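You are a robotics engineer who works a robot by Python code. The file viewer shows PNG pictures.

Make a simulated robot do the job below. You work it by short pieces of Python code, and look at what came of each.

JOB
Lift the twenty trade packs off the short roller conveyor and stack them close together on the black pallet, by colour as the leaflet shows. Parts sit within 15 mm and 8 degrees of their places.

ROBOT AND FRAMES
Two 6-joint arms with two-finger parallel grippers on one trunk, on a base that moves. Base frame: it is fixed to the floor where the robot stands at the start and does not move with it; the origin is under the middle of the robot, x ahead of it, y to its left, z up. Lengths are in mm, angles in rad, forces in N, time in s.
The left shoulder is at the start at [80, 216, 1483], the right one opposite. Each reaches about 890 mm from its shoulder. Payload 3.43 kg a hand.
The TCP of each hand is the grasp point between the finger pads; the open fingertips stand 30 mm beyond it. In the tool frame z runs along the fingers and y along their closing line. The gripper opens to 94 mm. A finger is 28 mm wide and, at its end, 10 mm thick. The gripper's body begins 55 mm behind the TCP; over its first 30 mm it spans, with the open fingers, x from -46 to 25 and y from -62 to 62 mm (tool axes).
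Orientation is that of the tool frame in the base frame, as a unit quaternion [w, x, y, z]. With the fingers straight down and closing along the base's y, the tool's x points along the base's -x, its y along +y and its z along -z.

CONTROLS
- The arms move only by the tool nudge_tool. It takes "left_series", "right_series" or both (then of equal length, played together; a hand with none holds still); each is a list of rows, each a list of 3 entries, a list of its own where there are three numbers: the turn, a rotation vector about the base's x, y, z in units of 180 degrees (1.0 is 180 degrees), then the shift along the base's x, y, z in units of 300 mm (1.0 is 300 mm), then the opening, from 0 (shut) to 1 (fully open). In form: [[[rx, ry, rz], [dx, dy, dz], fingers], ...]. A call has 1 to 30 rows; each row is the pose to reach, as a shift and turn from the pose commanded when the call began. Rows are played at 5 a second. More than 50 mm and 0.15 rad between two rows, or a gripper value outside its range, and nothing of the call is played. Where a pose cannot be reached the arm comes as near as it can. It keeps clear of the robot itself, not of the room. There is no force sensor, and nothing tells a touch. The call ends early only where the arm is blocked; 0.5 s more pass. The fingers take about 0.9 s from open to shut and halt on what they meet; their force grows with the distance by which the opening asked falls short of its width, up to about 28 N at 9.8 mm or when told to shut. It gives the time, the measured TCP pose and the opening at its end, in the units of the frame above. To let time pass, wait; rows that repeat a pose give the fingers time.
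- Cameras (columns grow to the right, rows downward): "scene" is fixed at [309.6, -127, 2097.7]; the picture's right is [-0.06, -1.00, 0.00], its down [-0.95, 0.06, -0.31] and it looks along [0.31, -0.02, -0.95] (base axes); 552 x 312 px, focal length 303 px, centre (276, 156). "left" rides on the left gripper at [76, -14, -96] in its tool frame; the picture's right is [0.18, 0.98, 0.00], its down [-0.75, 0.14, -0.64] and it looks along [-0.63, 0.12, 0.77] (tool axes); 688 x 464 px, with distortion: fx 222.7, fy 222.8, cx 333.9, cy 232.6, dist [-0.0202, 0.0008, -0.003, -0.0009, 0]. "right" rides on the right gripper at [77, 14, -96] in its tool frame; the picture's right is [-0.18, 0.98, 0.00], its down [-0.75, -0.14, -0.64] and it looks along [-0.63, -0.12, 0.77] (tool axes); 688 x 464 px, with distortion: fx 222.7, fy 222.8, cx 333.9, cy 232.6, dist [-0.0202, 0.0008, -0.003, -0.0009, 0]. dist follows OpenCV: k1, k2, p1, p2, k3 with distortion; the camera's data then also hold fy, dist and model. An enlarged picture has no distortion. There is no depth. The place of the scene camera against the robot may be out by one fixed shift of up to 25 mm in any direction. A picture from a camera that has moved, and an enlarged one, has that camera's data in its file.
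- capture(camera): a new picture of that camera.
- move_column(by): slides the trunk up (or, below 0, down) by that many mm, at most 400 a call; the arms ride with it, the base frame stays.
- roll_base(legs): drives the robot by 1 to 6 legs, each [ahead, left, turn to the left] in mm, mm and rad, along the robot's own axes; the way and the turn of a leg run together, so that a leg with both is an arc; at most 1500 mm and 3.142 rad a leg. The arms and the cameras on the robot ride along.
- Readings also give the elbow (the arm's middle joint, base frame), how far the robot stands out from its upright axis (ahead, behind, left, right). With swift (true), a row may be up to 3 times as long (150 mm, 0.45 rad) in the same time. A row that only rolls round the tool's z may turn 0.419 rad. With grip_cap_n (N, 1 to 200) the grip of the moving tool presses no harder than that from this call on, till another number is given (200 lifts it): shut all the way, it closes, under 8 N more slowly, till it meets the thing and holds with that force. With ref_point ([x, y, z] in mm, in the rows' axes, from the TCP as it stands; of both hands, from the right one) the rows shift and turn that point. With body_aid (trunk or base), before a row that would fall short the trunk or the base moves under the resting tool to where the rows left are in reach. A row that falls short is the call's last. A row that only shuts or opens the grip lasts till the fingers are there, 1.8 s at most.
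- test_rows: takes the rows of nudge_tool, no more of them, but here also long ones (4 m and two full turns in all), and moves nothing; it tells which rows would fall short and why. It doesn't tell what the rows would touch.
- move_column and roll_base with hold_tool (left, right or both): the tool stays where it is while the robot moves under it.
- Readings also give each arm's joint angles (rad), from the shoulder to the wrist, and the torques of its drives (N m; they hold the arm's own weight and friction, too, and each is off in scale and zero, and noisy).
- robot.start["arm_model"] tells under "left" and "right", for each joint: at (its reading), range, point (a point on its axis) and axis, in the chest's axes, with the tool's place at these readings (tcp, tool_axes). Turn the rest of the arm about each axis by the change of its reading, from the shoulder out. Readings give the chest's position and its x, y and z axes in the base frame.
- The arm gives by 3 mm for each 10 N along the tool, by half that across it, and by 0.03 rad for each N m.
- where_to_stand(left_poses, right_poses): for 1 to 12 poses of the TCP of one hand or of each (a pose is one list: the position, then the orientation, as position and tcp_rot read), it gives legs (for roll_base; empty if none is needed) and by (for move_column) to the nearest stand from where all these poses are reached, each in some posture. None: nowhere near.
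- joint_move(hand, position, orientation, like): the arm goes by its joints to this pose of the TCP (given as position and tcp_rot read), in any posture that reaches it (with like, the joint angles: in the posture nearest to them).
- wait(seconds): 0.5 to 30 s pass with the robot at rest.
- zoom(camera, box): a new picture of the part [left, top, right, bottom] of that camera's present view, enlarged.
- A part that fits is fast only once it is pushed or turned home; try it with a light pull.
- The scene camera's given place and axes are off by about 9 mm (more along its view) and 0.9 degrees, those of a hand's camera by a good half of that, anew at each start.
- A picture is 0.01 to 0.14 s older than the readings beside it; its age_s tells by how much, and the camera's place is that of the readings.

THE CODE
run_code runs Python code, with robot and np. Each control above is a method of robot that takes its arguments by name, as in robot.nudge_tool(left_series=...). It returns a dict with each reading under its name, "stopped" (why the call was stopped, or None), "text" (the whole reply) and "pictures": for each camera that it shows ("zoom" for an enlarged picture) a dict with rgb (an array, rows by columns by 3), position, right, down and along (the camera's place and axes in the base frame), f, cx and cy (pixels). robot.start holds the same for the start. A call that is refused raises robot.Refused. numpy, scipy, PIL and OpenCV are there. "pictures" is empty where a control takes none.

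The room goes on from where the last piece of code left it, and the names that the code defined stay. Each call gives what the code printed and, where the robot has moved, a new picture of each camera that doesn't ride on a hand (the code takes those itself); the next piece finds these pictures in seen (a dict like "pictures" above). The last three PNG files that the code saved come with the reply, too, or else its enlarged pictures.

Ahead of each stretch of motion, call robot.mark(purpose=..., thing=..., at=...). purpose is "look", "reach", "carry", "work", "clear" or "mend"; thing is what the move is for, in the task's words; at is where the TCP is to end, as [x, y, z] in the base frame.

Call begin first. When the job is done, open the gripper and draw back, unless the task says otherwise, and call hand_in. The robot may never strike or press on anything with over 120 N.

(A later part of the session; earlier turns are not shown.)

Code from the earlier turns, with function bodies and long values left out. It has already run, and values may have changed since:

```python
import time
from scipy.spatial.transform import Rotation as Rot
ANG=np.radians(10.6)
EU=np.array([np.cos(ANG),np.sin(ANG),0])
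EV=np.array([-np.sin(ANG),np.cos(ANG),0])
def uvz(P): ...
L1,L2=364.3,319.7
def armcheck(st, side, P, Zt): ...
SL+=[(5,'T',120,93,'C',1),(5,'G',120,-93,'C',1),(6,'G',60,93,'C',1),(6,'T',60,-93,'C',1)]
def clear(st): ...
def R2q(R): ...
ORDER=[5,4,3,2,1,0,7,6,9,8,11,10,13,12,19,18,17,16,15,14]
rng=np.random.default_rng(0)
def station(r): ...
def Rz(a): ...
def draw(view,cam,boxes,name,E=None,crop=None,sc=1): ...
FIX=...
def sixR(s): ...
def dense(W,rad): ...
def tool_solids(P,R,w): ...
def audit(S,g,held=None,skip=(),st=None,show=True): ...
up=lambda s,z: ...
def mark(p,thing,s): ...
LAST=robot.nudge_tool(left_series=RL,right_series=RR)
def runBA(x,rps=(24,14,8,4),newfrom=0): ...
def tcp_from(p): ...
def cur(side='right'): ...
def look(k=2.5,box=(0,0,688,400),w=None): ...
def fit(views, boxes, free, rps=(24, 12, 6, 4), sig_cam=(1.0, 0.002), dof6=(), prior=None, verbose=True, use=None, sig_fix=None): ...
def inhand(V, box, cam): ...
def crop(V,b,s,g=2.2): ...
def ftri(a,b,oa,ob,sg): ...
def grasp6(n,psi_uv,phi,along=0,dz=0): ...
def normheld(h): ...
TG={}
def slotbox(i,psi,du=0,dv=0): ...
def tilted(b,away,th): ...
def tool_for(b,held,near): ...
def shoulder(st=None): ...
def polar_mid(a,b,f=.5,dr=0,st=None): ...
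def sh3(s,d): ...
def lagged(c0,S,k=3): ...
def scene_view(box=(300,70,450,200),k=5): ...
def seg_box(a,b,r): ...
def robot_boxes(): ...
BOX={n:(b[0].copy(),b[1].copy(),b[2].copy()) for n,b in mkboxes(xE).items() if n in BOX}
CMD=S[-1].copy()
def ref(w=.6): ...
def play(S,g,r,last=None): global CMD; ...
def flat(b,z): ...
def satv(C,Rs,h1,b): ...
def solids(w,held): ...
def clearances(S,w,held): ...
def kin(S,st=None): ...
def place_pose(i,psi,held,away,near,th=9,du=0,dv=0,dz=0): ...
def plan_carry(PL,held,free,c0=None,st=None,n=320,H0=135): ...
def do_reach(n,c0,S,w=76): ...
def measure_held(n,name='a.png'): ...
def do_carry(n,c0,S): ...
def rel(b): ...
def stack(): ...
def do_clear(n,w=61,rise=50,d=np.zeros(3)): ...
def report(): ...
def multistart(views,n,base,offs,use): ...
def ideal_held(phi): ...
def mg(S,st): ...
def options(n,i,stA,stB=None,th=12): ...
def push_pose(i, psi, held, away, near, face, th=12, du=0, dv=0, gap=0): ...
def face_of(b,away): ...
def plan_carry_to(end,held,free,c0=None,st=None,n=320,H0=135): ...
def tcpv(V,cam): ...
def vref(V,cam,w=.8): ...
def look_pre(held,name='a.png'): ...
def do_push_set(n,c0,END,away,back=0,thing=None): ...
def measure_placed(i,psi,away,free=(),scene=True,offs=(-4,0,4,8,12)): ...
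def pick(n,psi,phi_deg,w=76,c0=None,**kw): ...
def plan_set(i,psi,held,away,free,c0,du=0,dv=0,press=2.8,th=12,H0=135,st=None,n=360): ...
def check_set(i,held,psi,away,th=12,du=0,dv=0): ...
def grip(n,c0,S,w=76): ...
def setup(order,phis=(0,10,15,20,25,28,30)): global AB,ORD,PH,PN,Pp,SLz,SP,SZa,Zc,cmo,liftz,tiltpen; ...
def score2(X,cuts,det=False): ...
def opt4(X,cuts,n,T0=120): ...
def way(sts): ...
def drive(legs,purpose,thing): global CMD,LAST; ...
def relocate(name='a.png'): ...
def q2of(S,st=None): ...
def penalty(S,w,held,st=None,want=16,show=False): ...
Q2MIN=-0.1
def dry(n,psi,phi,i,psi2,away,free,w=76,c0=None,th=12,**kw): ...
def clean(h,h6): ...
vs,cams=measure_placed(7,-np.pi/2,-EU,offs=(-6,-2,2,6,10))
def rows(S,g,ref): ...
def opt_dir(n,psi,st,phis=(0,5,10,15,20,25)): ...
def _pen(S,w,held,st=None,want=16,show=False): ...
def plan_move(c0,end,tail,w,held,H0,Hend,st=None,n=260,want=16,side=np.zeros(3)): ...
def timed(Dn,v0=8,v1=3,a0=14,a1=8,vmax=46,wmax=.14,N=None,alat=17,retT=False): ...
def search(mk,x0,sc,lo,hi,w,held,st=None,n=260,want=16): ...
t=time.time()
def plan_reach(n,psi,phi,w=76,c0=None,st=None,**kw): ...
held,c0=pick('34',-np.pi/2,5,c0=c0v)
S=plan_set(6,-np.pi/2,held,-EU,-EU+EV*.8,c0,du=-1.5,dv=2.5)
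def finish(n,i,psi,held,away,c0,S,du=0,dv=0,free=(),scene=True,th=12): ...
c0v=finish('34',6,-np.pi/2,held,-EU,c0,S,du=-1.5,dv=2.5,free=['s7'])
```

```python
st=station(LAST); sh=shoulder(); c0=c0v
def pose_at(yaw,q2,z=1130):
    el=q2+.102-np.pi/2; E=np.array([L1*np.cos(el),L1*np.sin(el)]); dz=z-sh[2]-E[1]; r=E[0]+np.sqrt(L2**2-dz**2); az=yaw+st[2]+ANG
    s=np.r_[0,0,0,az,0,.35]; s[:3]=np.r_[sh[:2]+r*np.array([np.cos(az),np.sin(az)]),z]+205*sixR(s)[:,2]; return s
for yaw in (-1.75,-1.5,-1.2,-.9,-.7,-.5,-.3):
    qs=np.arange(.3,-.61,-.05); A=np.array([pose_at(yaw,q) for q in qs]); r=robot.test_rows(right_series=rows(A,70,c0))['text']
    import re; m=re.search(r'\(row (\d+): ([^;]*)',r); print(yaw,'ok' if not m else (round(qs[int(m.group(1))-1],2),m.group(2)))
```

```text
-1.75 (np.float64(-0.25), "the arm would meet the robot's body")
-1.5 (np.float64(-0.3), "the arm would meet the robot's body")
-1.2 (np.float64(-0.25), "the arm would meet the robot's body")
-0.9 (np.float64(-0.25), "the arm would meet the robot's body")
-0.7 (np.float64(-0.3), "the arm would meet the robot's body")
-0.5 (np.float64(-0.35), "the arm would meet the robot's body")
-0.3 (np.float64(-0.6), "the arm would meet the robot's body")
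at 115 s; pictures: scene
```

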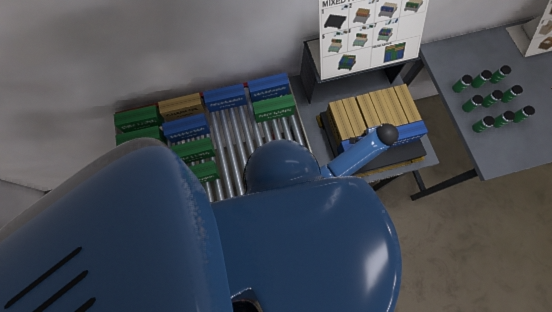

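```python
def marg(st,P,Zt):
    d,y,wp,q4=armcheck(st,'right',P,Zt); dz=P[...,2]-205*Zt[...,2]-st[3]; dd=np.clip(d,100,683.9)
    q2=np.arcsin(np.clip(dz/d,-1,1))-np.arccos((dd*dd+L1*L1-L2*L2)/(2*dd*L1))+np.pi/2-.102
    lim=np.interp(y,[-.9,-.7,-.5,-.3],[-.2,-.25,-.3,-.45])
    return np.minimum(np.minimum(np.minimum(680-d,(1.85-abs(y))*300),(q2-lim)*200),np.minimum((2.0-wp)*250,(2.55-q4)*300))
setup(ORDER[8:]); ST0=np.array(station(LAST)); t=time.time(); z0=ST0[3]; s0=list(ST0)
for X0,c0_ in [([s0,[288,-22,.4,1352],[259,-87,.36,1352],[259,-87,.36,1442]],[4,12,14]),([s0,[280,-10,.38,1340],[215,-105,.3,1430]],[4,10]),([[*s0[:3],1400],[280,-10,.38,1330],[215,-105,.3,1400]],[4,10])]:
  for rep in range(3):
    f,X,c=opt4(X0,c0_,8000,80); print(round(f),c,X.round(2).tolist(),[round(clear(x)) for x in X],'\n   ',score2(X,c,True),round(time.time()-t))
```

```text
226 [ 4 12 16] [[267.66, -46.23, 0.23, 1481.6], [288.76, -21.11, 0.41, 1355.22], [223.04, -88.14, 0.29, 1355.22], [223.04, -88.14, 0.29, 1444.52]] [61, 53, 39, 39] 
    [('23', 9, 0, 0, 48, 30), ('22', 8, 0, 0, 37, 20), ('14', 11, 1, 1, 14, 30), ('13', 10, 1, 1, 22, 30), ('25', 13, 1, 1, 13, 30), ('15', 12, 1, 1, 12, 25), ('35', 19, 2, 2, 14, 25), ('45', 18, 2, 2, 15, 20), ('44', 17, 3, 3, 52, 25), ('41', 16, 3, 3, 14, 25), ('24', 15, 3, 3, 27, 25), ('12', 14, 3, 3, 27, 25)] 19
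271 [ 4 12 15] [[236.22, -38.43, 0.21, 1481.6], [289.59, -19.03, 0.41, 1354.55], [222.77, -98.04, 0.38, 1354.55], [222.77, -98.04, 0.38, 1426.61]] [72, 50, 43, 43] 
    [('23', 9, 0, 0, 38, 30), ('41', 8, 0, 0, 14, 25), ('14', 11, 1, 1, 13, 30), ('13', 10, 1, 1, 21, 30), ('25', 13, 1, 1, 12, 30), ('15', 12, 1, 1, 12, 25), ('45', 19, 2, 2, 15, 25), ('35', 18, 2, 3, 21, 25), ('44', 17, 3, 3, 35, 25), ('22', 16, 3, 3, 28, 30), ('24', 15, 3, 3, 19, 30), ('12', 14, 3, 3, 16, 30)] 35
226 [ 4 12 15] [[266.98, -46.23, 0.23, 1481.6], [289.67, -18.17, 0.4, 1355.52], [214.1, -98.57, 0.33, 1355.52], [214.1, -98.57, 0.33, 1447.34]] [62, 49, 39, 39] 
    [('23', 9, 0, 0, 47, 30), ('22', 8, 0, 0, 37, 20), ('15', 11, 1, 1, 12, 30), ('13', 10, 1, 1, 22, 30), ('25', 13, 1, 1, 13, 30), ('14', 12, 1, 1, 26, 30), ('45', 19, 2, 2, 15, 20), ('35', 18, 2, 3, 15, 15), ('44', 17, 3, 3, 54, 25), ('41', 16, 3, 3, 14, 25), ('24', 15, 3, 3, 24, 25), ('12', 14, 3, 3, 24, 25)] 51
393 [ 4 12] [[259.2, -40.06, 0.11, 1481.6], [289.33, -21.55, 0.41, 1355.58], [224.0, -108.79, 0.4, 1421.45]] [51, 53, 36] 
    [('23', 9, 0, 0, 49, 30), ('41', 8, 0, 0, 14, 15), ('14', 11, 1, 1, 15, 30), ('13', 10, 1, 1, 22, 30), ('25', 13, 1, 1, 13, 30), ('15', 12, 1, 1, 12, 25), ('35', 19, 2, 2, 6, 25), ('45', 18, 2, 2, 12, 10), ('44', 17, 2, 2, 28, 25), ('22', 16, 2, 2, 22, 30), ('24', 15, 2, 2, 13, 30), ('12', 14, 2, 2, 11, 30)] 65
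394 [ 4 12] [[237.2, -36.82, 0.2, 1481.6], [289.57, -19.04, 0.4, 1355.52], [224.25, -107.75, 0.4, 1420.78]] [72, 50, 36] 
    [('23', 9, 0, 0, 37, 30), ('41', 8, 0, 0, 14, 25), ('14', 11, 1, 1, 13, 30), ('13', 10, 1, 1, 22, 30), ('25', 13, 1, 1, 13, 30), ('15', 12, 1, 1, 12, 25), ('35', 19, 2, 2, 5, 25), ('45', 18, 2, 2, 12, 10), ('44', 17, 2, 2, 28, 25), ('22', 16, 2, 2, 22, 30), ('24', 15, 2, 2, 13, 30), ('12', 14, 2, 2, 10, 30)] 78
442 [2 8] [[231.89, -44.76, 0.23, 1481.6], [289.21, -14.23, 0.35, 1339.5], [222.65, -109.31, 0.4, 1421.6]] [70, 39, 36] 
    [('41', 9, 0, 0, 14, 25), ('15', 8, 1, 1, 7, 25), ('14', 11, 1, 1, 14, 30), ('25', 10, 1, 1, 11, 30), ('13', 13, 2, 2, 29, 30), ('22', 12, 2, 2, 29, 30), ('35', 19, 2, 2, 6, 25), ('45', 18, 2, 2, 11, 10), ('44', 17, 2, 2, 29, 25), ('23', 16, 2, 2, 22, 30), ('24', 15, 2, 2, 14, 30), ('12', 14, 2, 2, 11, 30)] 93
455 [2 8] [[237.24, -35.98, 0.2, 1481.6], [287.77, -15.98, 0.35, 1334.98], [224.71, -107.93, 0.4, 1421.86]] [73, 42, 36] 
    [('41', 9, 0, 0, 14, 25), ('15', 8, 1, 1, 7, 25), ('14', 11, 1, 1, 16, 30), ('25', 10, 1, 1, 10, 30), ('13', 13, 2, 2, 30, 30), ('22', 12, 2, 2, 29, 30), ('35', 19, 2, 2, 5, 25), ('45', 18, 2, 2, 12, 10), ('44', 17, 2, 2, 28, 25), ('23', 16, 2, 2, 22, 30), ('24', 15, 2, 2, 14, 30), ('12', 14, 2, 2, 11, 30)] 105
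388 [ 4 12] [[231.26, -44.7, 0.23, 1481.6], [288.88, -17.92, 0.41, 1355.65], [222.69, -110.36, 0.41, 1421.4]] [70, 50, 36] 
    [('23', 9, 0, 0, 41, 30), ('41', 8, 0, 0, 14, 25), ('15', 11, 1, 1, 12, 30), ('13', 10, 1, 1, 21, 30), ('25', 13, 1, 1, 13, 30), ('14', 12, 1, 1, 26, 30), ('35', 19, 2, 2, 6, 25), ('45', 18, 2, 2, 12, 10), ('44', 17, 2, 2, 28, 25), ('22', 16, 2, 2, 22, 30), ('24', 15, 2, 2, 13, 30), ('12', 14, 2, 2, 11, 30)] 117
441 [2 8] [[231.5, -44.28, 0.23, 1481.6], [289.85, -13.2, 0.34, 1338.99], [223.43, -108.86, 0.4, 1420.67]] [70, 38, 36] 
    [('41', 9, 0, 0, 14, 25), ('15', 8, 1, 1, 8, 25), ('14', 11, 1, 1, 14, 30), ('25', 10, 1, 1, 10, 30), ('13', 13, 2, 2, 30, 30), ('22', 12, 2, 2, 29, 30), ('35', 19, 2, 2, 6, 25), ('45', 18, 2, 2, 12, 10), ('44', 17, 2, 2, 28, 25), ('23', 16, 2, 2, 22, 30), ('24', 15, 2, 2, 13, 30), ('12', 14, 2, 2, 10, 30)] 129
at 115 s; pictures: none, as the robot has not moved
```

```python
held,c0=pick('44',-np.pi/2,22,c0=c0v)
S=plan_set(9,-np.pi/2,held,-EU,-EU,c0,du=-0.5,dv=1.5)
c0v=finish('44',9,-np.pi/2,held,-EU,c0,S,du=-.5,dv=1.5,free=['s7'])
```

```text
reach 44 15
  q2>=0.10  pen=0.1 d<=601 wrist<=1.82 yaw -1.47..-0.28 near: [(8.8, 'tipA', '44', 93), (9.6, 'finA', '44', 98), (9.6, 'finB', '44', 98), (9.8, 'tipB', '44', 97)]
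 t=120.7 stopped=None w=54.6 err uvz=[-0.2  0.8  0.9] ang=[ 0.29 -0.29  0.09] reading-cam=[ 1.9  1.3 -1.9] chest z=1481.6 q=[0.281, 0.367, 0.0, 1.206, -0.384, -1.566, 1.538]
  cam shift [ 0.2 -0.9  0. ] [-1.1 -1.   0.4]
  3dof: lateral 0.2 along 7.2 top below tcp 10.6 pitch 22.03 yaw -0.02 roll -0.27
  6dof: lateral 0.7 along 7.5 top below tcp 11.9 pitch 22.56 yaw -0.31 roll -1.18
  moved [ 0.  -0.7  0. ] (51, 0.8) (59, 0.95)
  seen - aim [ 0.1 -0.   0.7]
 carry 23 [ 108.13    6.36 -131.41 -108.55   82.      0.87  189.6   145.75  102.83    2.75   -0.01    0.01   -0.    -67.28    5.38    0.01   -0.     -0.02]
  q2>=0.00  pen=0.0 d<=634 wrist<=1.89 yaw -1.67..-0.28 near: [(-1.0, 'pack', 'conv', 0), (2.6, 'pack', 'deck', 100), (8.1, 'pack', 's6', 100), (10.0, 'pack', 's7', 100), (10.5, 'pack', 'stop', 6)]
 t=125.7 stopped=None w=54.6 err uvz=[-2.2  1.5  3. ] ang=[0.04 0.07 0.15] reading-cam=[ 3.5 -0.3 -0.6] chest z=1481.7 q=[1.649, 0.527, 0.0, 0.976, 0.154, -1.093, 0.15]
  cam shift [ 2.2 -2.  -1. ] [-0.7  0.8  0.8]
  in hand: along 7.2 top 11.8 pitch 22.08 roll -1.53
  off aim [ 0.  -0.6 -1. ] [-0.09 -0.02  0.  ] pressed by 2.0 {'h': (60, 0.93), 's5': (81, 0.79), 's4': (50, 0.76), 's3': (19, 0.37), 's7': (56, 0.82)}
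  clearances when open {('pack', 's6'): 7.3, ('pack', 'deck'): -1.1} torques [0.35, 19.69, 0.11, 8.07, 0.19, 0.58, 0.14]
 t=127.9 stopped=None w=60.6 err uvz=[-2.2  2.7  0.8] ang=[0.25 0.   0.05] reading-cam=[ 3.4 -0.7 -0.3] chest z=1481.6 q=[1.649, 0.508, 0.0, 1.169, 0.141, -1.264, 0.178]
  cam shift [ 2.3 -2.9 -0.1] [-0.1  1.1  0.2]
  cam shift [-0.1 -0.4 -0.4] [ 0.   0.4 -1.1]
   {'P': (37, 0.97), 's9': (46, 1.0), 's7': (91, 0.96)}
  s5: du +0.1 dv +0.6 yaw -0.1;  s4: du +0.2 dv +0.5 yaw -0.1;  s3: du +1.2 dv -4.2 yaw -0.2;  s2: du -1.5 dv -6.9 yaw +0.0;  s1: du -0.5 dv -1.5 yaw -0.1;  s0: du -0.2 dv -4.0 yaw +0.1;  s7: du +2.5 dv -0.1 yaw -0.0;  s6: du +0.4 dv +0.6 yaw +0.1;  s9: du +2.2 dv +1.2 yaw +0.3;
at 128 s; pictures: scene, c.png, a.png, b.png
```

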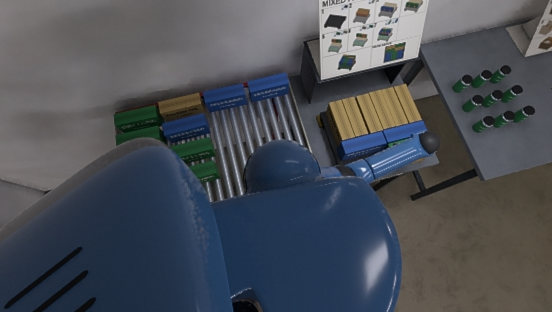

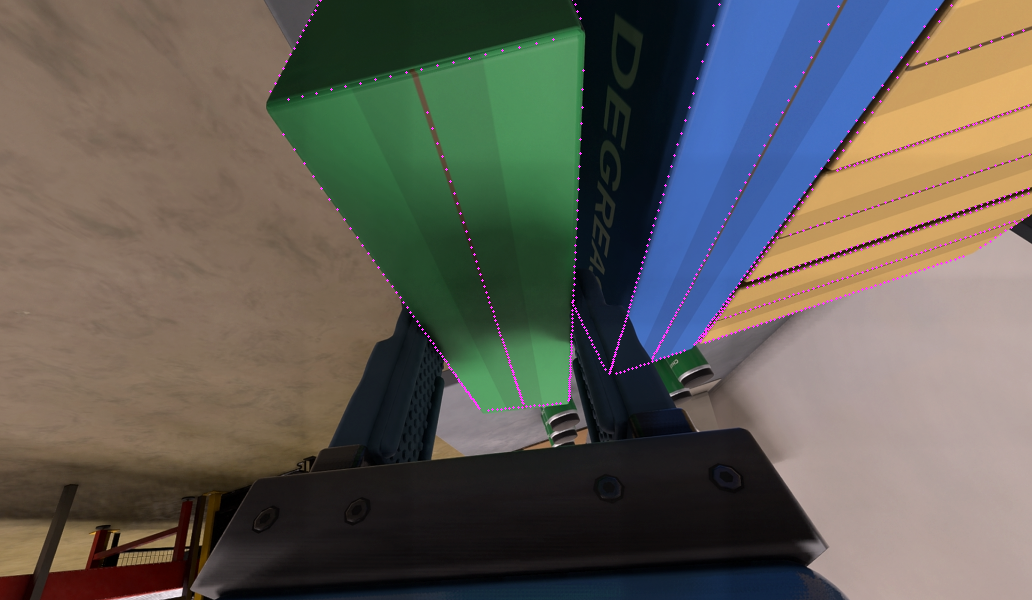

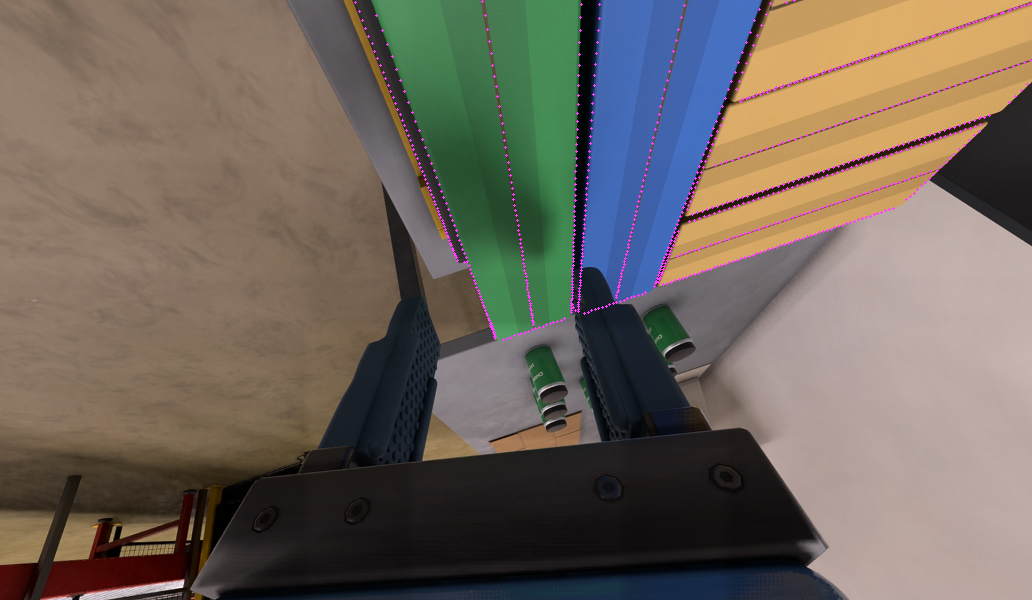

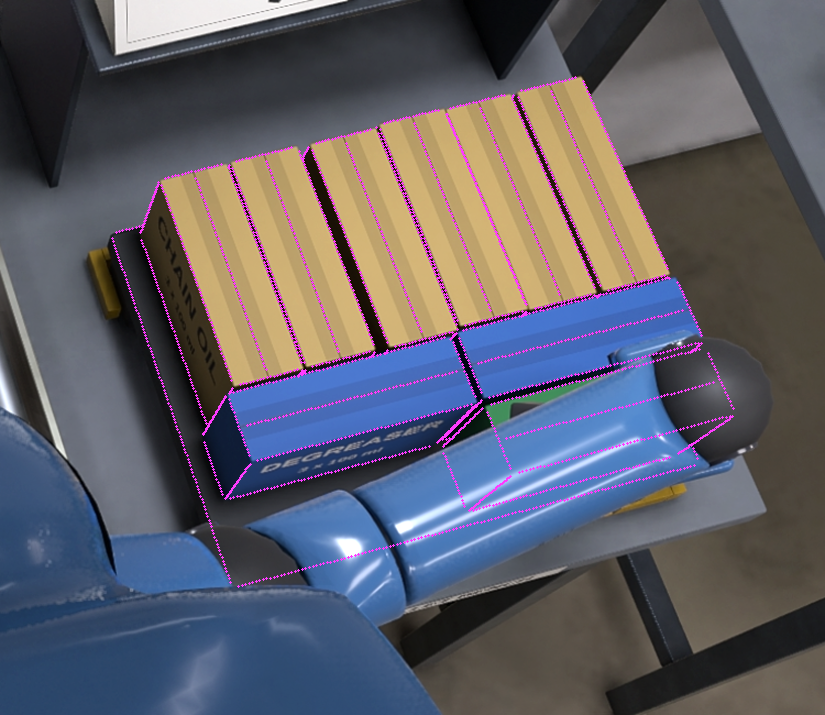

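```python
c0,S=dry('23',-np.pi/2,2,8,-np.pi/2,-EU,-EU+EV*.8,c0=c0v,du=-1,dv=2.5)
```

```text
reach 23 26
  q2>=-0.09  pen=0.0 d<=610 wrist<=1.90 yaw -1.65..0.43 near: [(9.6, 'finA', '23', 99), (9.6, 'finB', '23', 99), (9.8, 'tipA', '23', 97), (9.8, 'tipB', '23', 98)]
   every row is in reach
 carry 26 [  42.     79.86   98.45 -102.68   60.93    0.69  167.14  250.     52.79   15.04    0.06    0.07   -0.26  -15.97  -50.99    0.04    0.07    0.09]
  q2>=-0.10  pen=0.2 d<=587 wrist<=1.96 yaw -1.65..0.43 near: [(-0.1, 'pack', 'conv', 0), (2.6, 'pack', 'deck', 99), (6.8, 'pack', 's9', 99), (8.2, 'pack', 's6', 99), (10.5, 'pack', 's7', 99)]
   23 every row is in reach
at 128 s; pictures: scene
```

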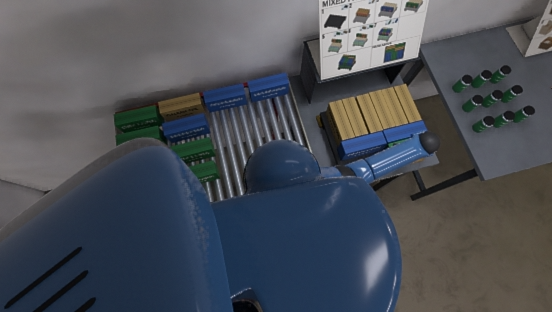

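```python
held,c0=grip('23',c0,S)
S=plan_set(8,-np.pi/2,held,-EU,-EU+EV*.8,c0,du=-1,dv=2.5)
c0v=finish('23',8,-np.pi/2,held,-EU,c0,S,du=-1,dv=2.5,free=['s6','s9'])
```

```text
t=134.6 stopped=None w=54.8 err uvz=[-0.8  1.4  1.7] ang=[-0.15  0.02  0.07] reading-cam=[ 2.4  1.2 -0.9] chest z=1481.6 q=[-0.433, 0.337, 0.0, 1.285, -0.028, -1.644, 2.231]
  cam shift [ 1.5 -0.3 -0.7] [ 0.2 -1.1 -0.3]
  3dof: lateral 0.1 along 1.7 top below tcp 6.3 pitch 2.10 yaw 0.25 roll 0.08
  6dof: lateral 1.5 along 0.9 top below tcp 8.1 pitch 2.02 yaw 0.01 roll -1.88
  moved [1. 0. 0.] (34, 0.79) (44, 1.0)
  seen - aim [0.7 0.9 0.8]
 carry 26 [ 42.    84.71 143.24 -10.18  58.25   0.4   54.82 146.    72.2    8.83   0.1    0.03  -0.4   -3.32 -30.39   0.13   0.06   0.06]
  q2>=-0.09  pen=0.0 d<=587 wrist<=1.97 yaw -1.65..0.43 near: [(-1.0, 'pack', 'conv', 0), (2.7, 'pack', 'deck', 100), (6.8, 'pack', 's9', 100), (8.3, 'pack', 's6', 100), (10.6, 'pack', 's7', 100)]
 t=140.3 stopped=None w=54.8 err uvz=[-1.2 -0.3  2.5] ang=[-0.02  0.27 -0.11] reading-cam=[ 1.2  0.5 -0.1] chest z=1482.3 q=[1.618, 0.182, 0.0, 1.531, 0.204, -1.635, 0.209]
  cam shift [ 0.8 -1.5 -0. ] [0.2 0.7 0.2]
  in hand: along 0.9 top 8.4 pitch 2.06 roll -2.36
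  off aim [-0.2 -1.7 -0.5] [ 0.11 -0.23 -0.02] pressed by 2.5 {'h': (41, 1.0), 's3': (20, 1.0), 's2': (54, 0.78), 's1': (58, 1.0), 's0': (27, 1.0), 's6': (47, 0.77)}
  clearances when open {('pack', 's6'): 7.6, ('pack', 's9'): 4.5, ('pack', 'deck'): -0.7} torques [0.74, 11.17, 0.1, 6.04, -0.25, 0.36, 0.12]
 t=142.9 stopped=None w=60.9 err uvz=[-3.2  0.4 -2. ] ang=[-0.04  0.07  0.02] reading-cam=[ 4.7 -0.2  0.4] chest z=1482.2 q=[1.618, 0.194, 0.0, 1.665, 0.208, -1.778, 0.239]
  cam shift [ 2.7 -2.1  0. ] [-0.1 -0.  -0.1]
  cam shift [-0.1 -0.5 -0.4] [ 0.1  0.4 -0.8]
   {'P': (41, 0.95), 's8': (22, 0.55), 's6': (119, 0.99), 's9': (44, 1.0)}
  s5: du +0.1 dv +0.6 yaw -0.1;  s4: du +0.2 dv +0.5 yaw -0.1;  s3: du +1.2 dv -4.2 yaw -0.2;  s2: du -1.5 dv -6.9 yaw +0.0;  s1: du -0.5 dv -1.5 yaw -0.1;  s0: du -0.2 dv -4.0 yaw +0.1;  s7: du +2.5 dv -0.1 yaw -0.0;  s6: du +0.5 dv +0.4 yaw +0.1;  s9: du +1.9 dv +1.6 yaw +0.5;  s8: du +3.7 dv -0.0 yaw -1.2;
at 143 s; pictures: scene, c.png, a.png, b.png
```

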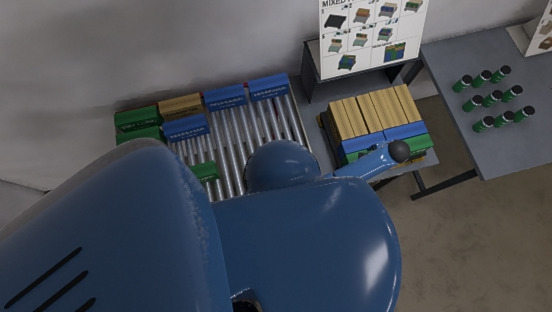

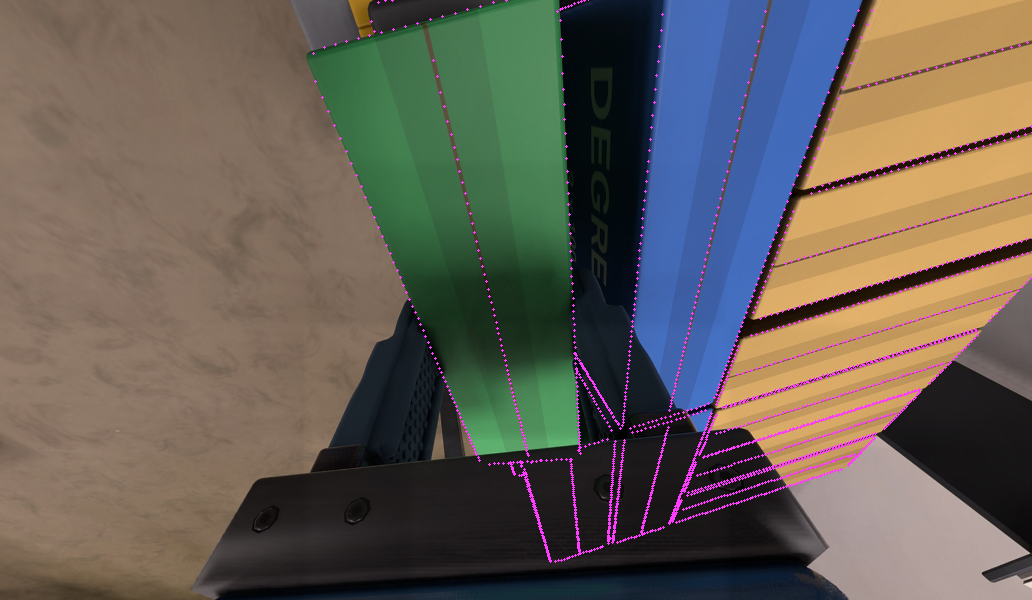

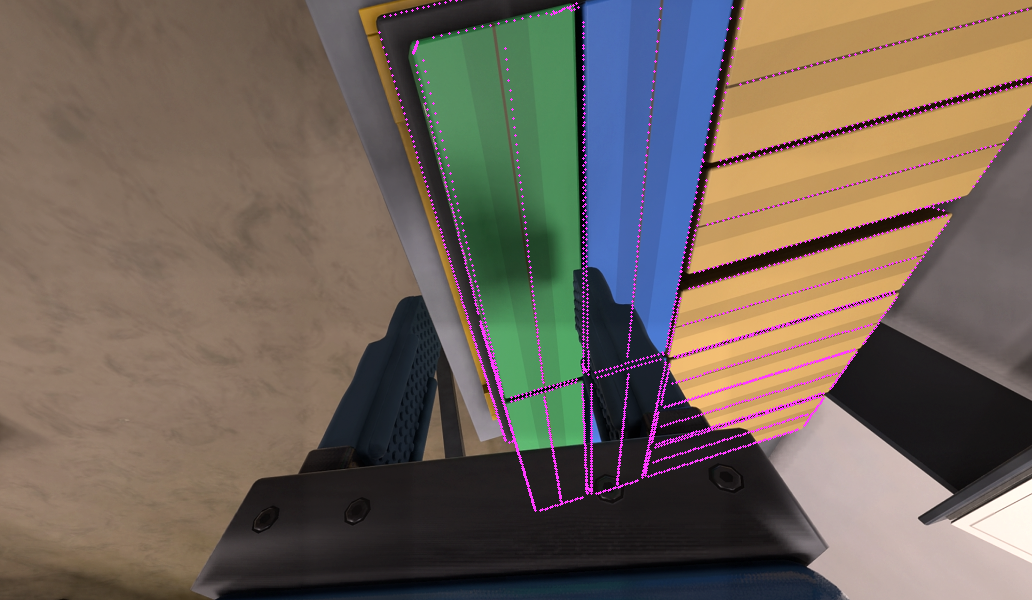

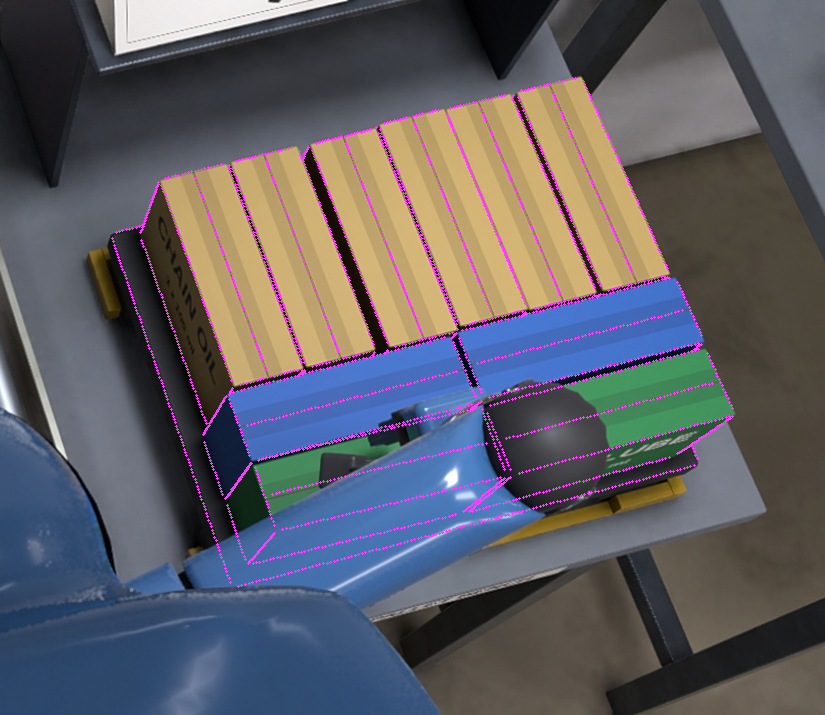

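```python
BOX['s8']=slotbox(8,-np.pi/2,1.3,.2); B,cams,info,sd=fit(vs,BOX,['s8'],use=['P']+stack(),sig_cam=(1.5,.002),rps=(8,5,4)); BOX['s8']=B['s8']; print(info['s8']); report(); print(LAST['stands out'])
def links(S,st=None):
    sh=shoulder(st); Wr=S[:,:3]-205*sixR(S)[:,:,2]; D=Wr-sh; az=np.arctan2(D[:,1],D[:,0]); el=q2of(S,st)+.102-np.pi/2
    E=sh+L1*np.c_[np.cos(el)*np.cos(az),np.cos(el)*np.sin(az),np.sin(el)]
    return [(E,65)]+[(E+(Wr-E)*f,r) for f,r in((.25,62),(.5,55),(.75,52),(1,52))]
_cl=clearances
def penalty(S,w,held,st=None,want=16,show=False):
    q=q2of(S,st); lim=min(Q2MIN,q[0]-.02,q[-1]-.02); m=1e9
    for C,r in links(S,st):
        for n,b in {**BOX,**FIX}.items(): m=min(m,np.linalg.norm(np.maximum(abs((C-b[0])@b[1])-b[2],0),axis=1).min()-r)
    if show: print(f'  q2>={q.min():.2f} links {m:.0f}',end='')
    return _pen(S,w,held,st,want,show)+(max(0,lim-q.min())*100)**2*.5+max(0,25-m)**2
print(links(CMD[None])[0][0],LAST['right_elbow'])
ST0=np.array(station(LAST)); t=time.time(); s0=list(ST0)
for order in ([11,10,13,12],[10,11,13,12],[10,11,12,13]):
  setup(order+[19,18,17,16,15,14],phis=(0,10,15,20,25,28))
  for X0,c0_ in [([s0,[288,-22,.4,1352],[220,-90,.3,1352],[220,-90,.3,1442]],[1,8,12]),([s0,[280,-10,.38,1340],[215,-105,.3,1430]],[2,8])]:
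    f,X,c=opt4(X0,c0_,8000,80); print(round(f),c,X.round(2).tolist(),[round(clear(x)) for x in X],'\n   ',score2(X,c,True),round(time.time()-t))
```

```text
cam shift [ 1.8 -1.5 -1. ] [0.1 1.  1. ]
  cam shift [ 0.2 -0.4 -0.5] [ 0.   0.4 -0.9]
Traceback (most recent call last):
  File "code75", line 2, in <module>
    BOX['s8']=slotbox(8,-np.pi/2,1.3,.2); B,cams,info,sd=fit(vs,BOX,['s8'],use=['P']+stack(),sig_cam=(1.5,.002),rps=(8,5,4)); BOX['s8']=B['s8']; print(info['s8']); report(); print(LAST['stands out'])
                                                                                                                                                       ~~~~^^^^^^
KeyError: 's8'
at 143 s; pictures: none, as the robot has not moved
```

```python
V=look(); B,cams,info,sd=fit([V],BOX,['s8'],use=['P']+stack(),sig_cam=(2,.002),rps=(16,8,5,4)); BOX['s8']=B['s8']; print(info['s8']); report(); print(LAST['stands out'])
def links(S,st=None):
    sh=shoulder(st); Wr=S[:,:3]-205*sixR(S)[:,:,2]; D=Wr-sh; az=np.arctan2(D[:,1],D[:,0]); el=q2of(S,st)+.102-np.pi/2
    E=sh+L1*np.c_[np.cos(el)*np.cos(az),np.cos(el)*np.sin(az),np.sin(el)]
    return [(E,65)]+[(E+(Wr-E)*f,r) for f,r in((.25,62),(.5,55),(.75,52),(1,52))]
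def penalty(S,w,held,st=None,want=16,show=False):
    q=q2of(S,st); lim=min(Q2MIN,q[0]-.02,q[-1]-.02); lk=links(S[::2],st); C=np.concatenate([c for c,r in lk]); rr=np.concatenate([np.full(len(c),r) for c,r in lk])
    m=min((np.linalg.norm(np.maximum(abs((C-b[0])@b[1])-b[2],0),axis=1)-rr).min() for b in {**BOX,**FIX}.values())
    if show: print(f'  q2>={q.min():.2f} links {m:.0f}',end='')
    return _pen(S,w,held,st,want,show)+(max(0,lim-q.min())*100)**2*.5+max(0,25-m)**2
print(links(CMD[None])[0][0],LAST['right_elbow'])
ST0=np.array(station(LAST)); t=time.time(); s0=list(ST0)
for order in ([11,10,13,12],[10,11,13,12],[10,11,12,13]):
  setup(order+[19,18,17,16,15,14],phis=(0,10,15,20,25,28))
  for X0,c0_ in [([s0,[288,-22,.4,1352],[220,-90,.3,1352],[220,-90,.3,1442]],[1,8,12]),([s0,[280,-10,.38,1340],[215,-105,.3,1430]],[2,8])]:
    f,X,c=opt4(X0,c0_,8000,80); print(round(f),c,X.round(2).tolist(),[round(clear(x)) for x in X],'\n   ',score2(X,c,True),round(time.time()-t))
```

```text
cam shift [ 2.7 -2.1  0.1] [-0.3  0.1  0.1]
(38, 1.0)
  s5: du +0.1 dv +0.6 yaw -0.1;  s4: du +0.2 dv +0.5 yaw -0.1;  s3: du +1.2 dv -4.2 yaw -0.2;  s2: du -1.5 dv -6.9 yaw +0.0;  s1: du -0.5 dv -1.5 yaw -0.1;  s0: du -0.2 dv -4.0 yaw +0.1;  s7: du +2.5 dv -0.1 yaw -0.0;  s6: du +0.5 dv +0.4 yaw +0.1;  s9: du +1.9 dv +1.6 yaw +0.5;  s8: du +2.5 dv +0.2 yaw -0.0;
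[315.0, 405.0, 707.0, 696.0]
[[ 469.735 -260.551 1133.951]] [472.8, -262.3, 1132.3]
379 [ 2  8 12] [[161.69, -195.66, 0.28, 1482.2], [279.6, 18.71, 0.39, 1369.76], [280.78, -58.93, -0.14, 1369.76], [280.22, -33.22, 0.32, 1442.04]] [38, 39, 38, 58] 
    [('41', 11, 0, 0, 14, 28), ('13', 10, 1, 1, 15, 28), ('25', 13, 1, 1, 14, 28), ('15', 12, 1, 1, 15, 25), ('24', 19, 2, 2, 14, 25), ('12', 18, 2, 2, 39, 28), ('14', 17, 3, 3, 14, 25), ('22', 16, 3, 3, 27, 28), ('45', 15, 3, 3, 23, 28), ('35', 14, 3, 3, 15, 28)] 16
1199 [1 7] [[229.89, -37.51, 0.2, 1482.2], [288.96, -24.06, 0.41, 1353.84], [290.27, -77.55, 0.33, 1434.6]] [73, 54, 35] 
    [('41', 11, 0, 1, 14, 28), ('13', 10, 1, 1, 17, 28), ('25', 13, 1, 1, 12, 28), ('15', 12, 1, 2, 11, 25), ('45', 19, 2, 2, -8, 25), ('12', 18, 2, 2, 44, 15), ('14', 17, 2, 2, 1, 28), ('22', 16, 2, 2, 19, 28), ('35', 15, 2, 2, 8, 28), ('24', 14, 2, 2, 4, 28)] 35
216 [ 6  8 11] [[266.97, -45.82, 0.23, 1358.32], [280.57, 14.08, 0.38, 1357.35], [209.3, -104.89, 0.36, 1357.35], [208.84, -104.89, 0.36, 1448.95]] [62, 38, 39, 39] 
    [('13', 10, 0, 0, 13, 28), ('14', 11, 0, 0, 17, 28), ('25', 13, 0, 0, 15, 25), ('15', 12, 1, 1, 15, 25), ('45', 19, 2, 2, 15, 20), ('35', 18, 2, 3, 14, 15), ('22', 17, 3, 3, 45, 28), ('41', 16, 3, 3, 14, 25), ('24', 15, 3, 3, 22, 25), ('12', 14, 3, 3, 23, 25)] 56
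521 [6 7] [[267.13, -45.66, 0.23, 1360.86], [287.65, 0.72, 0.39, 1360.86], [222.52, -109.88, 0.41, 1427.32]] [62, 39, 36] 
    [('13', 10, 0, 0, 14, 28), ('14', 11, 0, 0, 16, 28), ('25', 13, 0, 0, 14, 25), ('15', 12, 1, 2, 15, 25), ('35', 19, 2, 2, 4, 25), ('45', 18, 2, 2, 9, 10), ('22', 17, 2, 2, 29, 28), ('41', 16, 2, 2, 2, 25), ('24', 15, 2, 2, 15, 28), ('12', 14, 2, 2, 12, 28)] 76
217 [ 1  6 12] [[267.13, -45.82, 0.23, 1345.96], [289.1, -19.11, 0.4, 1345.96], [230.71, -78.21, 0.23, 1345.81], [230.71, -78.21, 0.23, 1444.38]] [62, 49, 38, 38] 
    [('25', 10, 0, 1, 14, 28), ('15', 11, 1, 1, 13, 28), ('14', 12, 1, 1, 14, 28), ('13', 13, 2, 2, 51, 28), ('45', 19, 2, 2, 13, 25), ('35', 18, 2, 2, 16, 25), ('22', 17, 3, 3, 39, 28), ('41', 16, 3, 3, 15, 25), ('24', 15, 3, 3, 26, 25), ('12', 14, 3, 3, 27, 25)] 97
558 [3 9] [[281.85, 14.16, 0.39, 1366.94], [244.9, -61.51, 0.39, 1366.94], [220.39, -112.53, 0.42, 1427.87]] [38, 70, 36] 
    [('13', 10, 0, 0, 15, 28), ('15', 11, 0, 1, 15, 25), ('14', 12, 1, 1, 21, 28), ('25', 13, 1, 1, 18, 25), ('35', 19, 1, 2, 5, 25), ('45', 18, 2, 2, 9, 10), ('22', 17, 2, 2, 29, 28), ('41', 16, 2, 2, 3, 25), ('24', 15, 2, 2, 15, 28), ('12', 14, 2, 2, 13, 28)] 112
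at 143 s; pictures: 725_zoom.png, 726_zoom.png, 727_zoom.png
```

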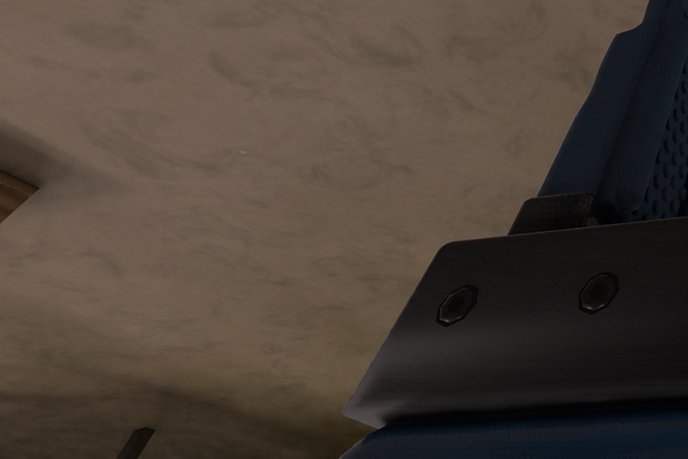

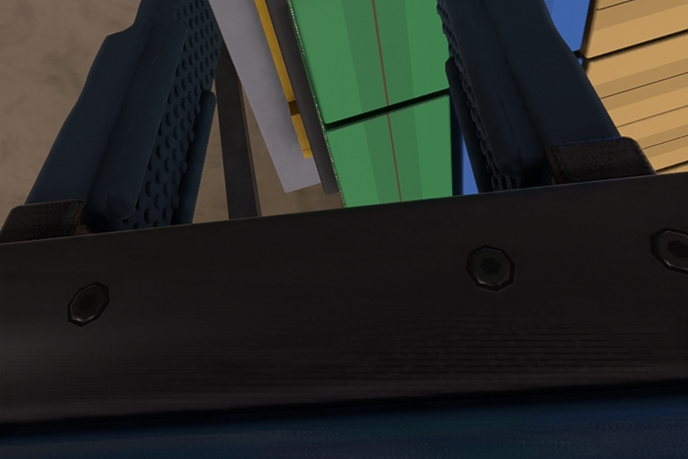

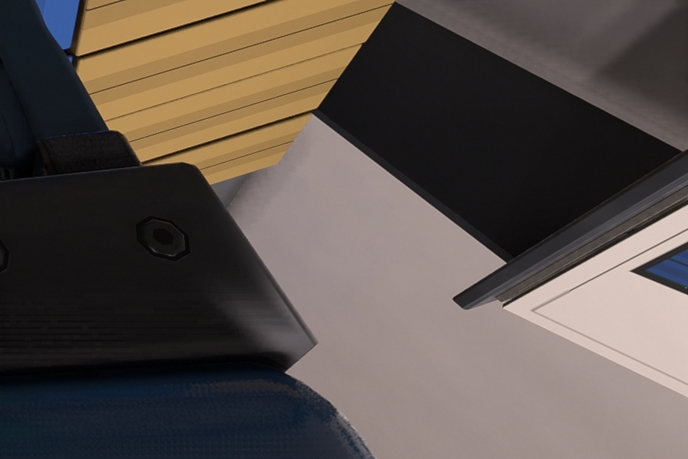

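```python
def options(n,i,stA,stB=None,th=12,phis=(0,10,15,20,25,28)):
    stB=stB or stA; out=[]
    mgf=lambda S,st:marg(st,S[:,:3]@Rz(-ANG).T,sixR(S)[:,:,2]@Rz(-ANG).T).min()
    for phi in np.radians(phis):
        a=max((mgf(np.array([g,up(g,115)]),stA),int(np.degrees(p))) for p in(np.pi/2,-np.pi/2) for g in [grasp6(n,p,phi)])
        away=None if i in(5,10,11,19) else (EV if SL[i][4]=='L' else -EU)
        b=max((mgf(np.array([g,up(g,48)]),stB),int(np.degrees(p))) for p in((0,np.pi) if SL[i][4]=='L' else(np.pi/2,-np.pi/2)) for g in [place_pose(i,p,ideal_held(phi),away,ANG,th)])
        out.append(f'{np.degrees(phi):.0f}:{a[0]:.0f}({a[1]})/{b[0]:.0f}({b[1]})')
    print(n,'->',i,'  '.join(out))
ST2=(289,-22,.41,1353)
for n,i in (('14',11),('13',10),('25',13),('15',12)): options(n,i,ST2)
legs=way([ST2[:3]])
```

```text
14 -> 11 0:3(90)/-69(90)  10:14(90)/-35(-90)  15:22(90)/-19(-90)  20:31(90)/-4(-90)  25:42(90)/10(-90)  28:50(90)/18(-90)
13 -> 10 0:-45(90)/-40(90)  10:-26(90)/-24(-90)  15:-14(90)/-14(-90)  20:-1(90)/-3(-90)  25:14(90)/11(-90)  28:23(90)/19(-90)
25 -> 13 0:-15(90)/-22(90)  10:-7(90)/14(-90)  15:-2(90)/31(-90)  20:5(90)/47(-90)  25:12(90)/62(-90)  28:17(90)/70(-90)
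15 -> 12 0:-36(90)/-54(90)  10:-13(90)/-34(-90)  15:-3(90)/-22(-90)  20:6(90)/-8(-90)  25:14(90)/8(-90)  28:17(90)/18(-90)
legs [[28.3, 15.73, 0.18]] clear [53]
at 143 s; pictures: none, as the robot has not moved
```

```python
drive(legs,'reach','green trade pack on the conveyor')
c0=relocate()
stH=station(LAST); DZ=stH[3]-1353
G=grasp6('14',np.pi/2,np.radians(28),dz=.5); PRE=up(G,42+DZ)
Dn,x=plan_move(c0,PRE,[up(PRE,.5)],76,None,15,3,None,n=500,want=26); S=timed(Dn,v0=8,a0=16,v1=8,a1=12,vmax=48,wmax=.146)
print(len(S),x.round(2)); penalty(lagged(c0,S),76,None,show=True); print(robot.test_rows(right_series=rows(S,76,c0)[:30])['text']); print(np.c_[[uvz(s[:3]) for s in S],np.degrees(S[:,3:])].round(0)[::3])
```

```text
144.6 None station [ 289.862  -20.572    0.41  1483.5  ] clear 51 cam-cmd [-3.335 -1.732  0.853  0.002  0.002  0.001] [316.0, 410.0, 708.0, 696.0]
  cam shift [ 2.5 -0.5 -1.2] [-0.3 -0.8 -0.8]
   {'P': (40, 0.9), 's1': (35, 1.0), 's0': (101, 0.96), 's6': (32, 0.84), 's8': (69, 0.67)}
  seen-cmd [-1.  -1.6 -0.4] [0.09 0.2  0.08]
23 [  2.22   3.    60.96 -56.74   4.38   0.25 145.82 169.5   45.5   23.84   0.01   0.08  -0.04   0.    -0.     0.     0.    -0.  ]
  q2>=-0.09 links 152  pen=0.0 d<=571 wrist<=1.87 yaw -1.62..0.25 near: []
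every row is in reach
[[ 646. -571.  993.  -67.   12.    3.]
 [ 693. -478. 1010.  -45.   12.    6.]
 [ 745. -368. 1029.  -20.   11.   10.]
 [ 789. -254. 1047.    5.   10.   14.]
 [ 822. -133. 1064.   30.    8.   18.]
 [ 845.   -5. 1080.   55.    6.   22.]
 [ 861.  127. 1095.   79.    3.   25.]
 [ 873.  227. 1106.   98.    0.   28.]]
at 145 s; pictures: scene, a.png
```

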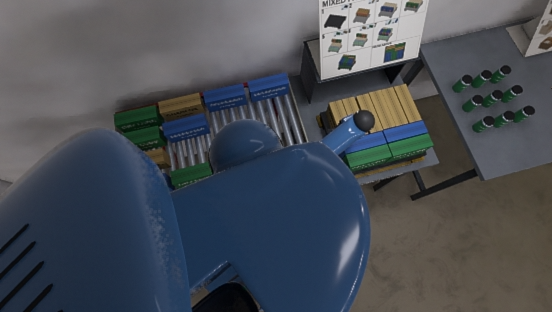

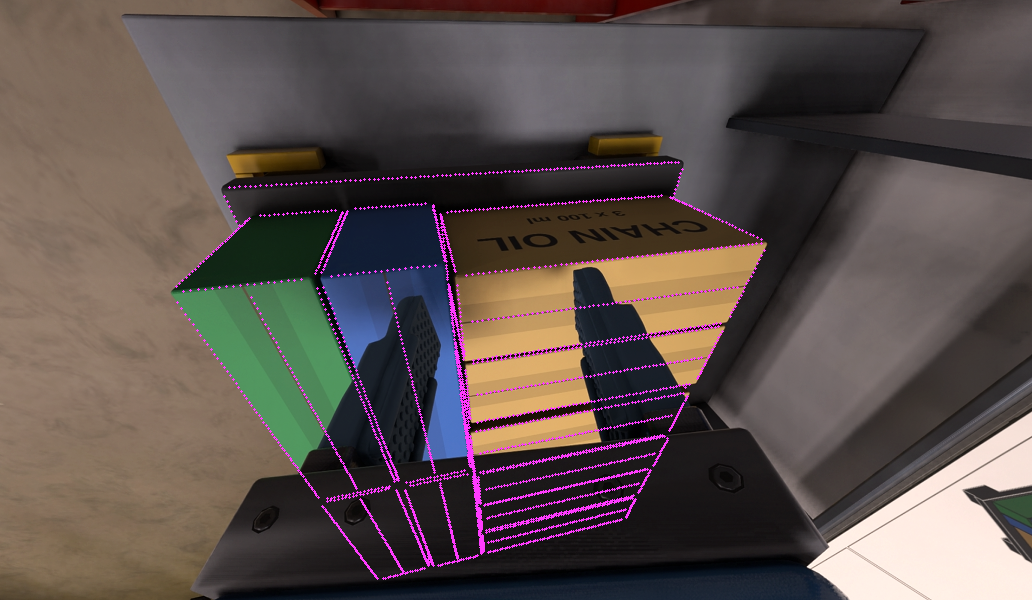

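```python
mark('reach','green trade pack on the conveyor',G)
play(S,76,c0)
def column(by,hold=None):
    global LAST,CMD
    z0=LAST['chest position'][2]; LAST=robot.move_column(by=float(by),**({'hold_tool':hold} if hold else {}))
    if not hold: CMD=up(CMD,LAST['chest position'][2]-z0)
    print(LAST['t'],LAST['stopped'],np.round(station(LAST),3),(cur()-CMD).round(3),LAST['stands out'],LAST['trunk travel left (down, up)'])
column(1353-LAST['chest position'][2])
c0=relocate()
```

```text
t=149.7 stopped=None w=75.5 err uvz=[ 0.1 -0.6  1.1] ang=[-0.35 -0.05 -0.21] reading-cam=[ 0.1  0.4 -1.7] chest z=1481.9 q=[-0.253, 0.581, 0.0, 1.379, 0.368, -1.634, -0.805]
151.8 None [ 289.015  -23.465    0.41  1355.2  ] [ 1.241 -0.218 -1.642 -0.007 -0.004 -0.004] [695.0, 410.0, 707.0, 371.0] [-685.0, 155.0]
  cam shift [-0.7  1.3  0.5] [0.3 1.3 0.4]
   {'15': (70, 0.69), '14': (73, 0.99), '13': (83, 0.87), '12': (46, 0.67)}
  seen-cmd [ 0.6  0.8 -1.2] [-0.45 -0.26 -0.21]
at 152 s; pictures: scene, a.png
```

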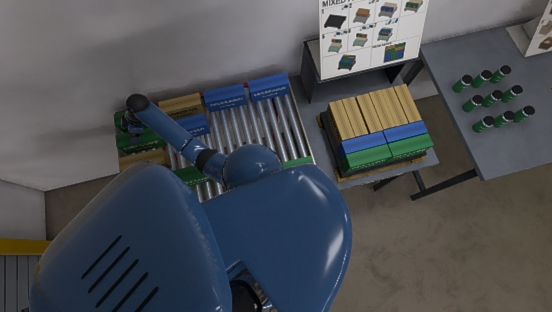

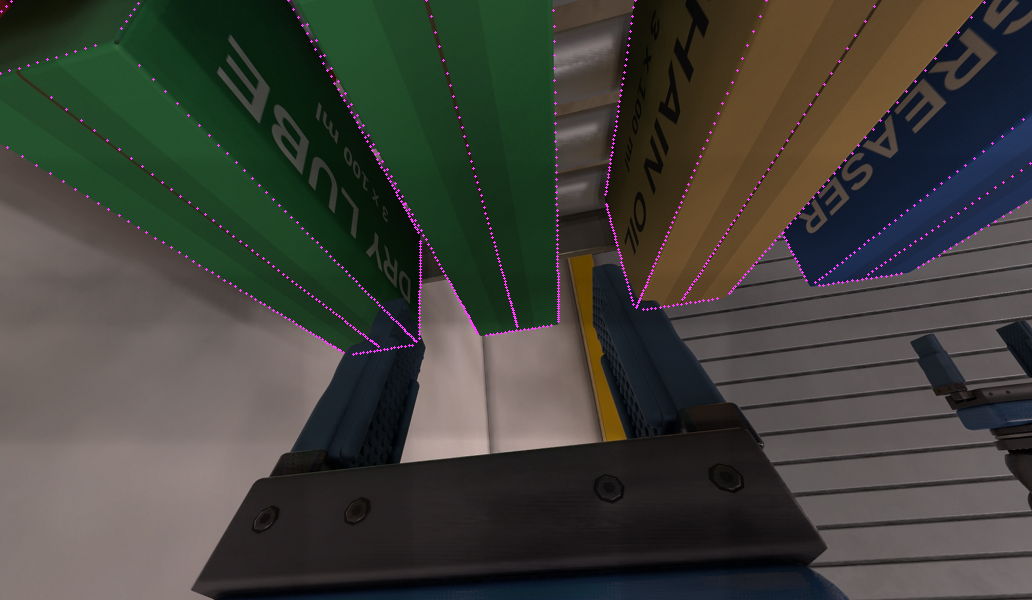

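```python
def survey(name='b.png',update=False):
    Sv=scene_view((305,60,450,195),6); Sv['occ']=Sv['occ'][:-2]; use=['P']+stack()
    B,cams,info,sd=fit([Sv],BOX,stack(),use=use,sig_cam=(.3,.0005),rps=(6,4,3))
    for n in stack():
        i=int(n[1:]); r=rel(B[n]); print(f'  {n}: {r[0]-TG[i][0]:+.1f} {r[1]-TG[i][1]:+.1f} {r[2]:+.1f} {info.get(n)}',end=';')
    print(info['P']); draw(Sv,cams[0],{k:B[k] for k in use},name,sc=1.1); return B
B=survey()
S=timed(dense([c0,up(G,25),G],[15])); held,c0=grip('14',c0,S)
```

```text
cam shift [-0.1  0.   0. ] [ 0.2  0.  -0.1]
  s5: +0.5 +0.1 -0.1 (94, 0.98);  s4: +0.6 +0.2 -0.1 (91, 1.0);  s3: +1.6 -4.5 -0.0 (92, 1.0);  s2: -1.0 -6.9 +0.1 (95, 1.0);  s1: +0.1 -1.5 -0.0 (92, 1.0);  s0: -0.7 -3.9 +0.1 (131, 1.0);  s7: +2.8 -0.5 -0.1 (94, 0.99);  s6: +0.8 +0.4 +0.1 (128, 0.99);  s9: +2.5 +1.2 +0.2 (145, 0.99);  s8: +2.6 +0.4 +0.1 (166, 1.0);(106, 0.84)
 t=154.1 stopped=None w=55.1 err uvz=[ 0.2  0.3 -1.3] ang=[0.26 0.21 0.13] reading-cam=[-0.6 -3.6 -1.3] chest z=1355.2 q=[-0.248, 0.55, 0.0, 1.279, 0.382, -1.517, -0.862]
  cam shift [ 0.2 -1.4 -0.2] [-0.2  0.4  0.1]
  3dof: lateral 0.3 along 8.4 top below tcp 9.5 pitch 28.11 yaw 0.00 roll 0.19
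  6dof: lateral -0.3 along 7.3 top below tcp 11.3 pitch 28.27 yaw -0.04 roll 0.32
  moved [-0.1 -0.8  0. ] (50, 0.64) (57, 1.0)
  seen - aim [ 0.4 -0.9 -1.2]
at 154 s; pictures: scene, b.png, c.png
```

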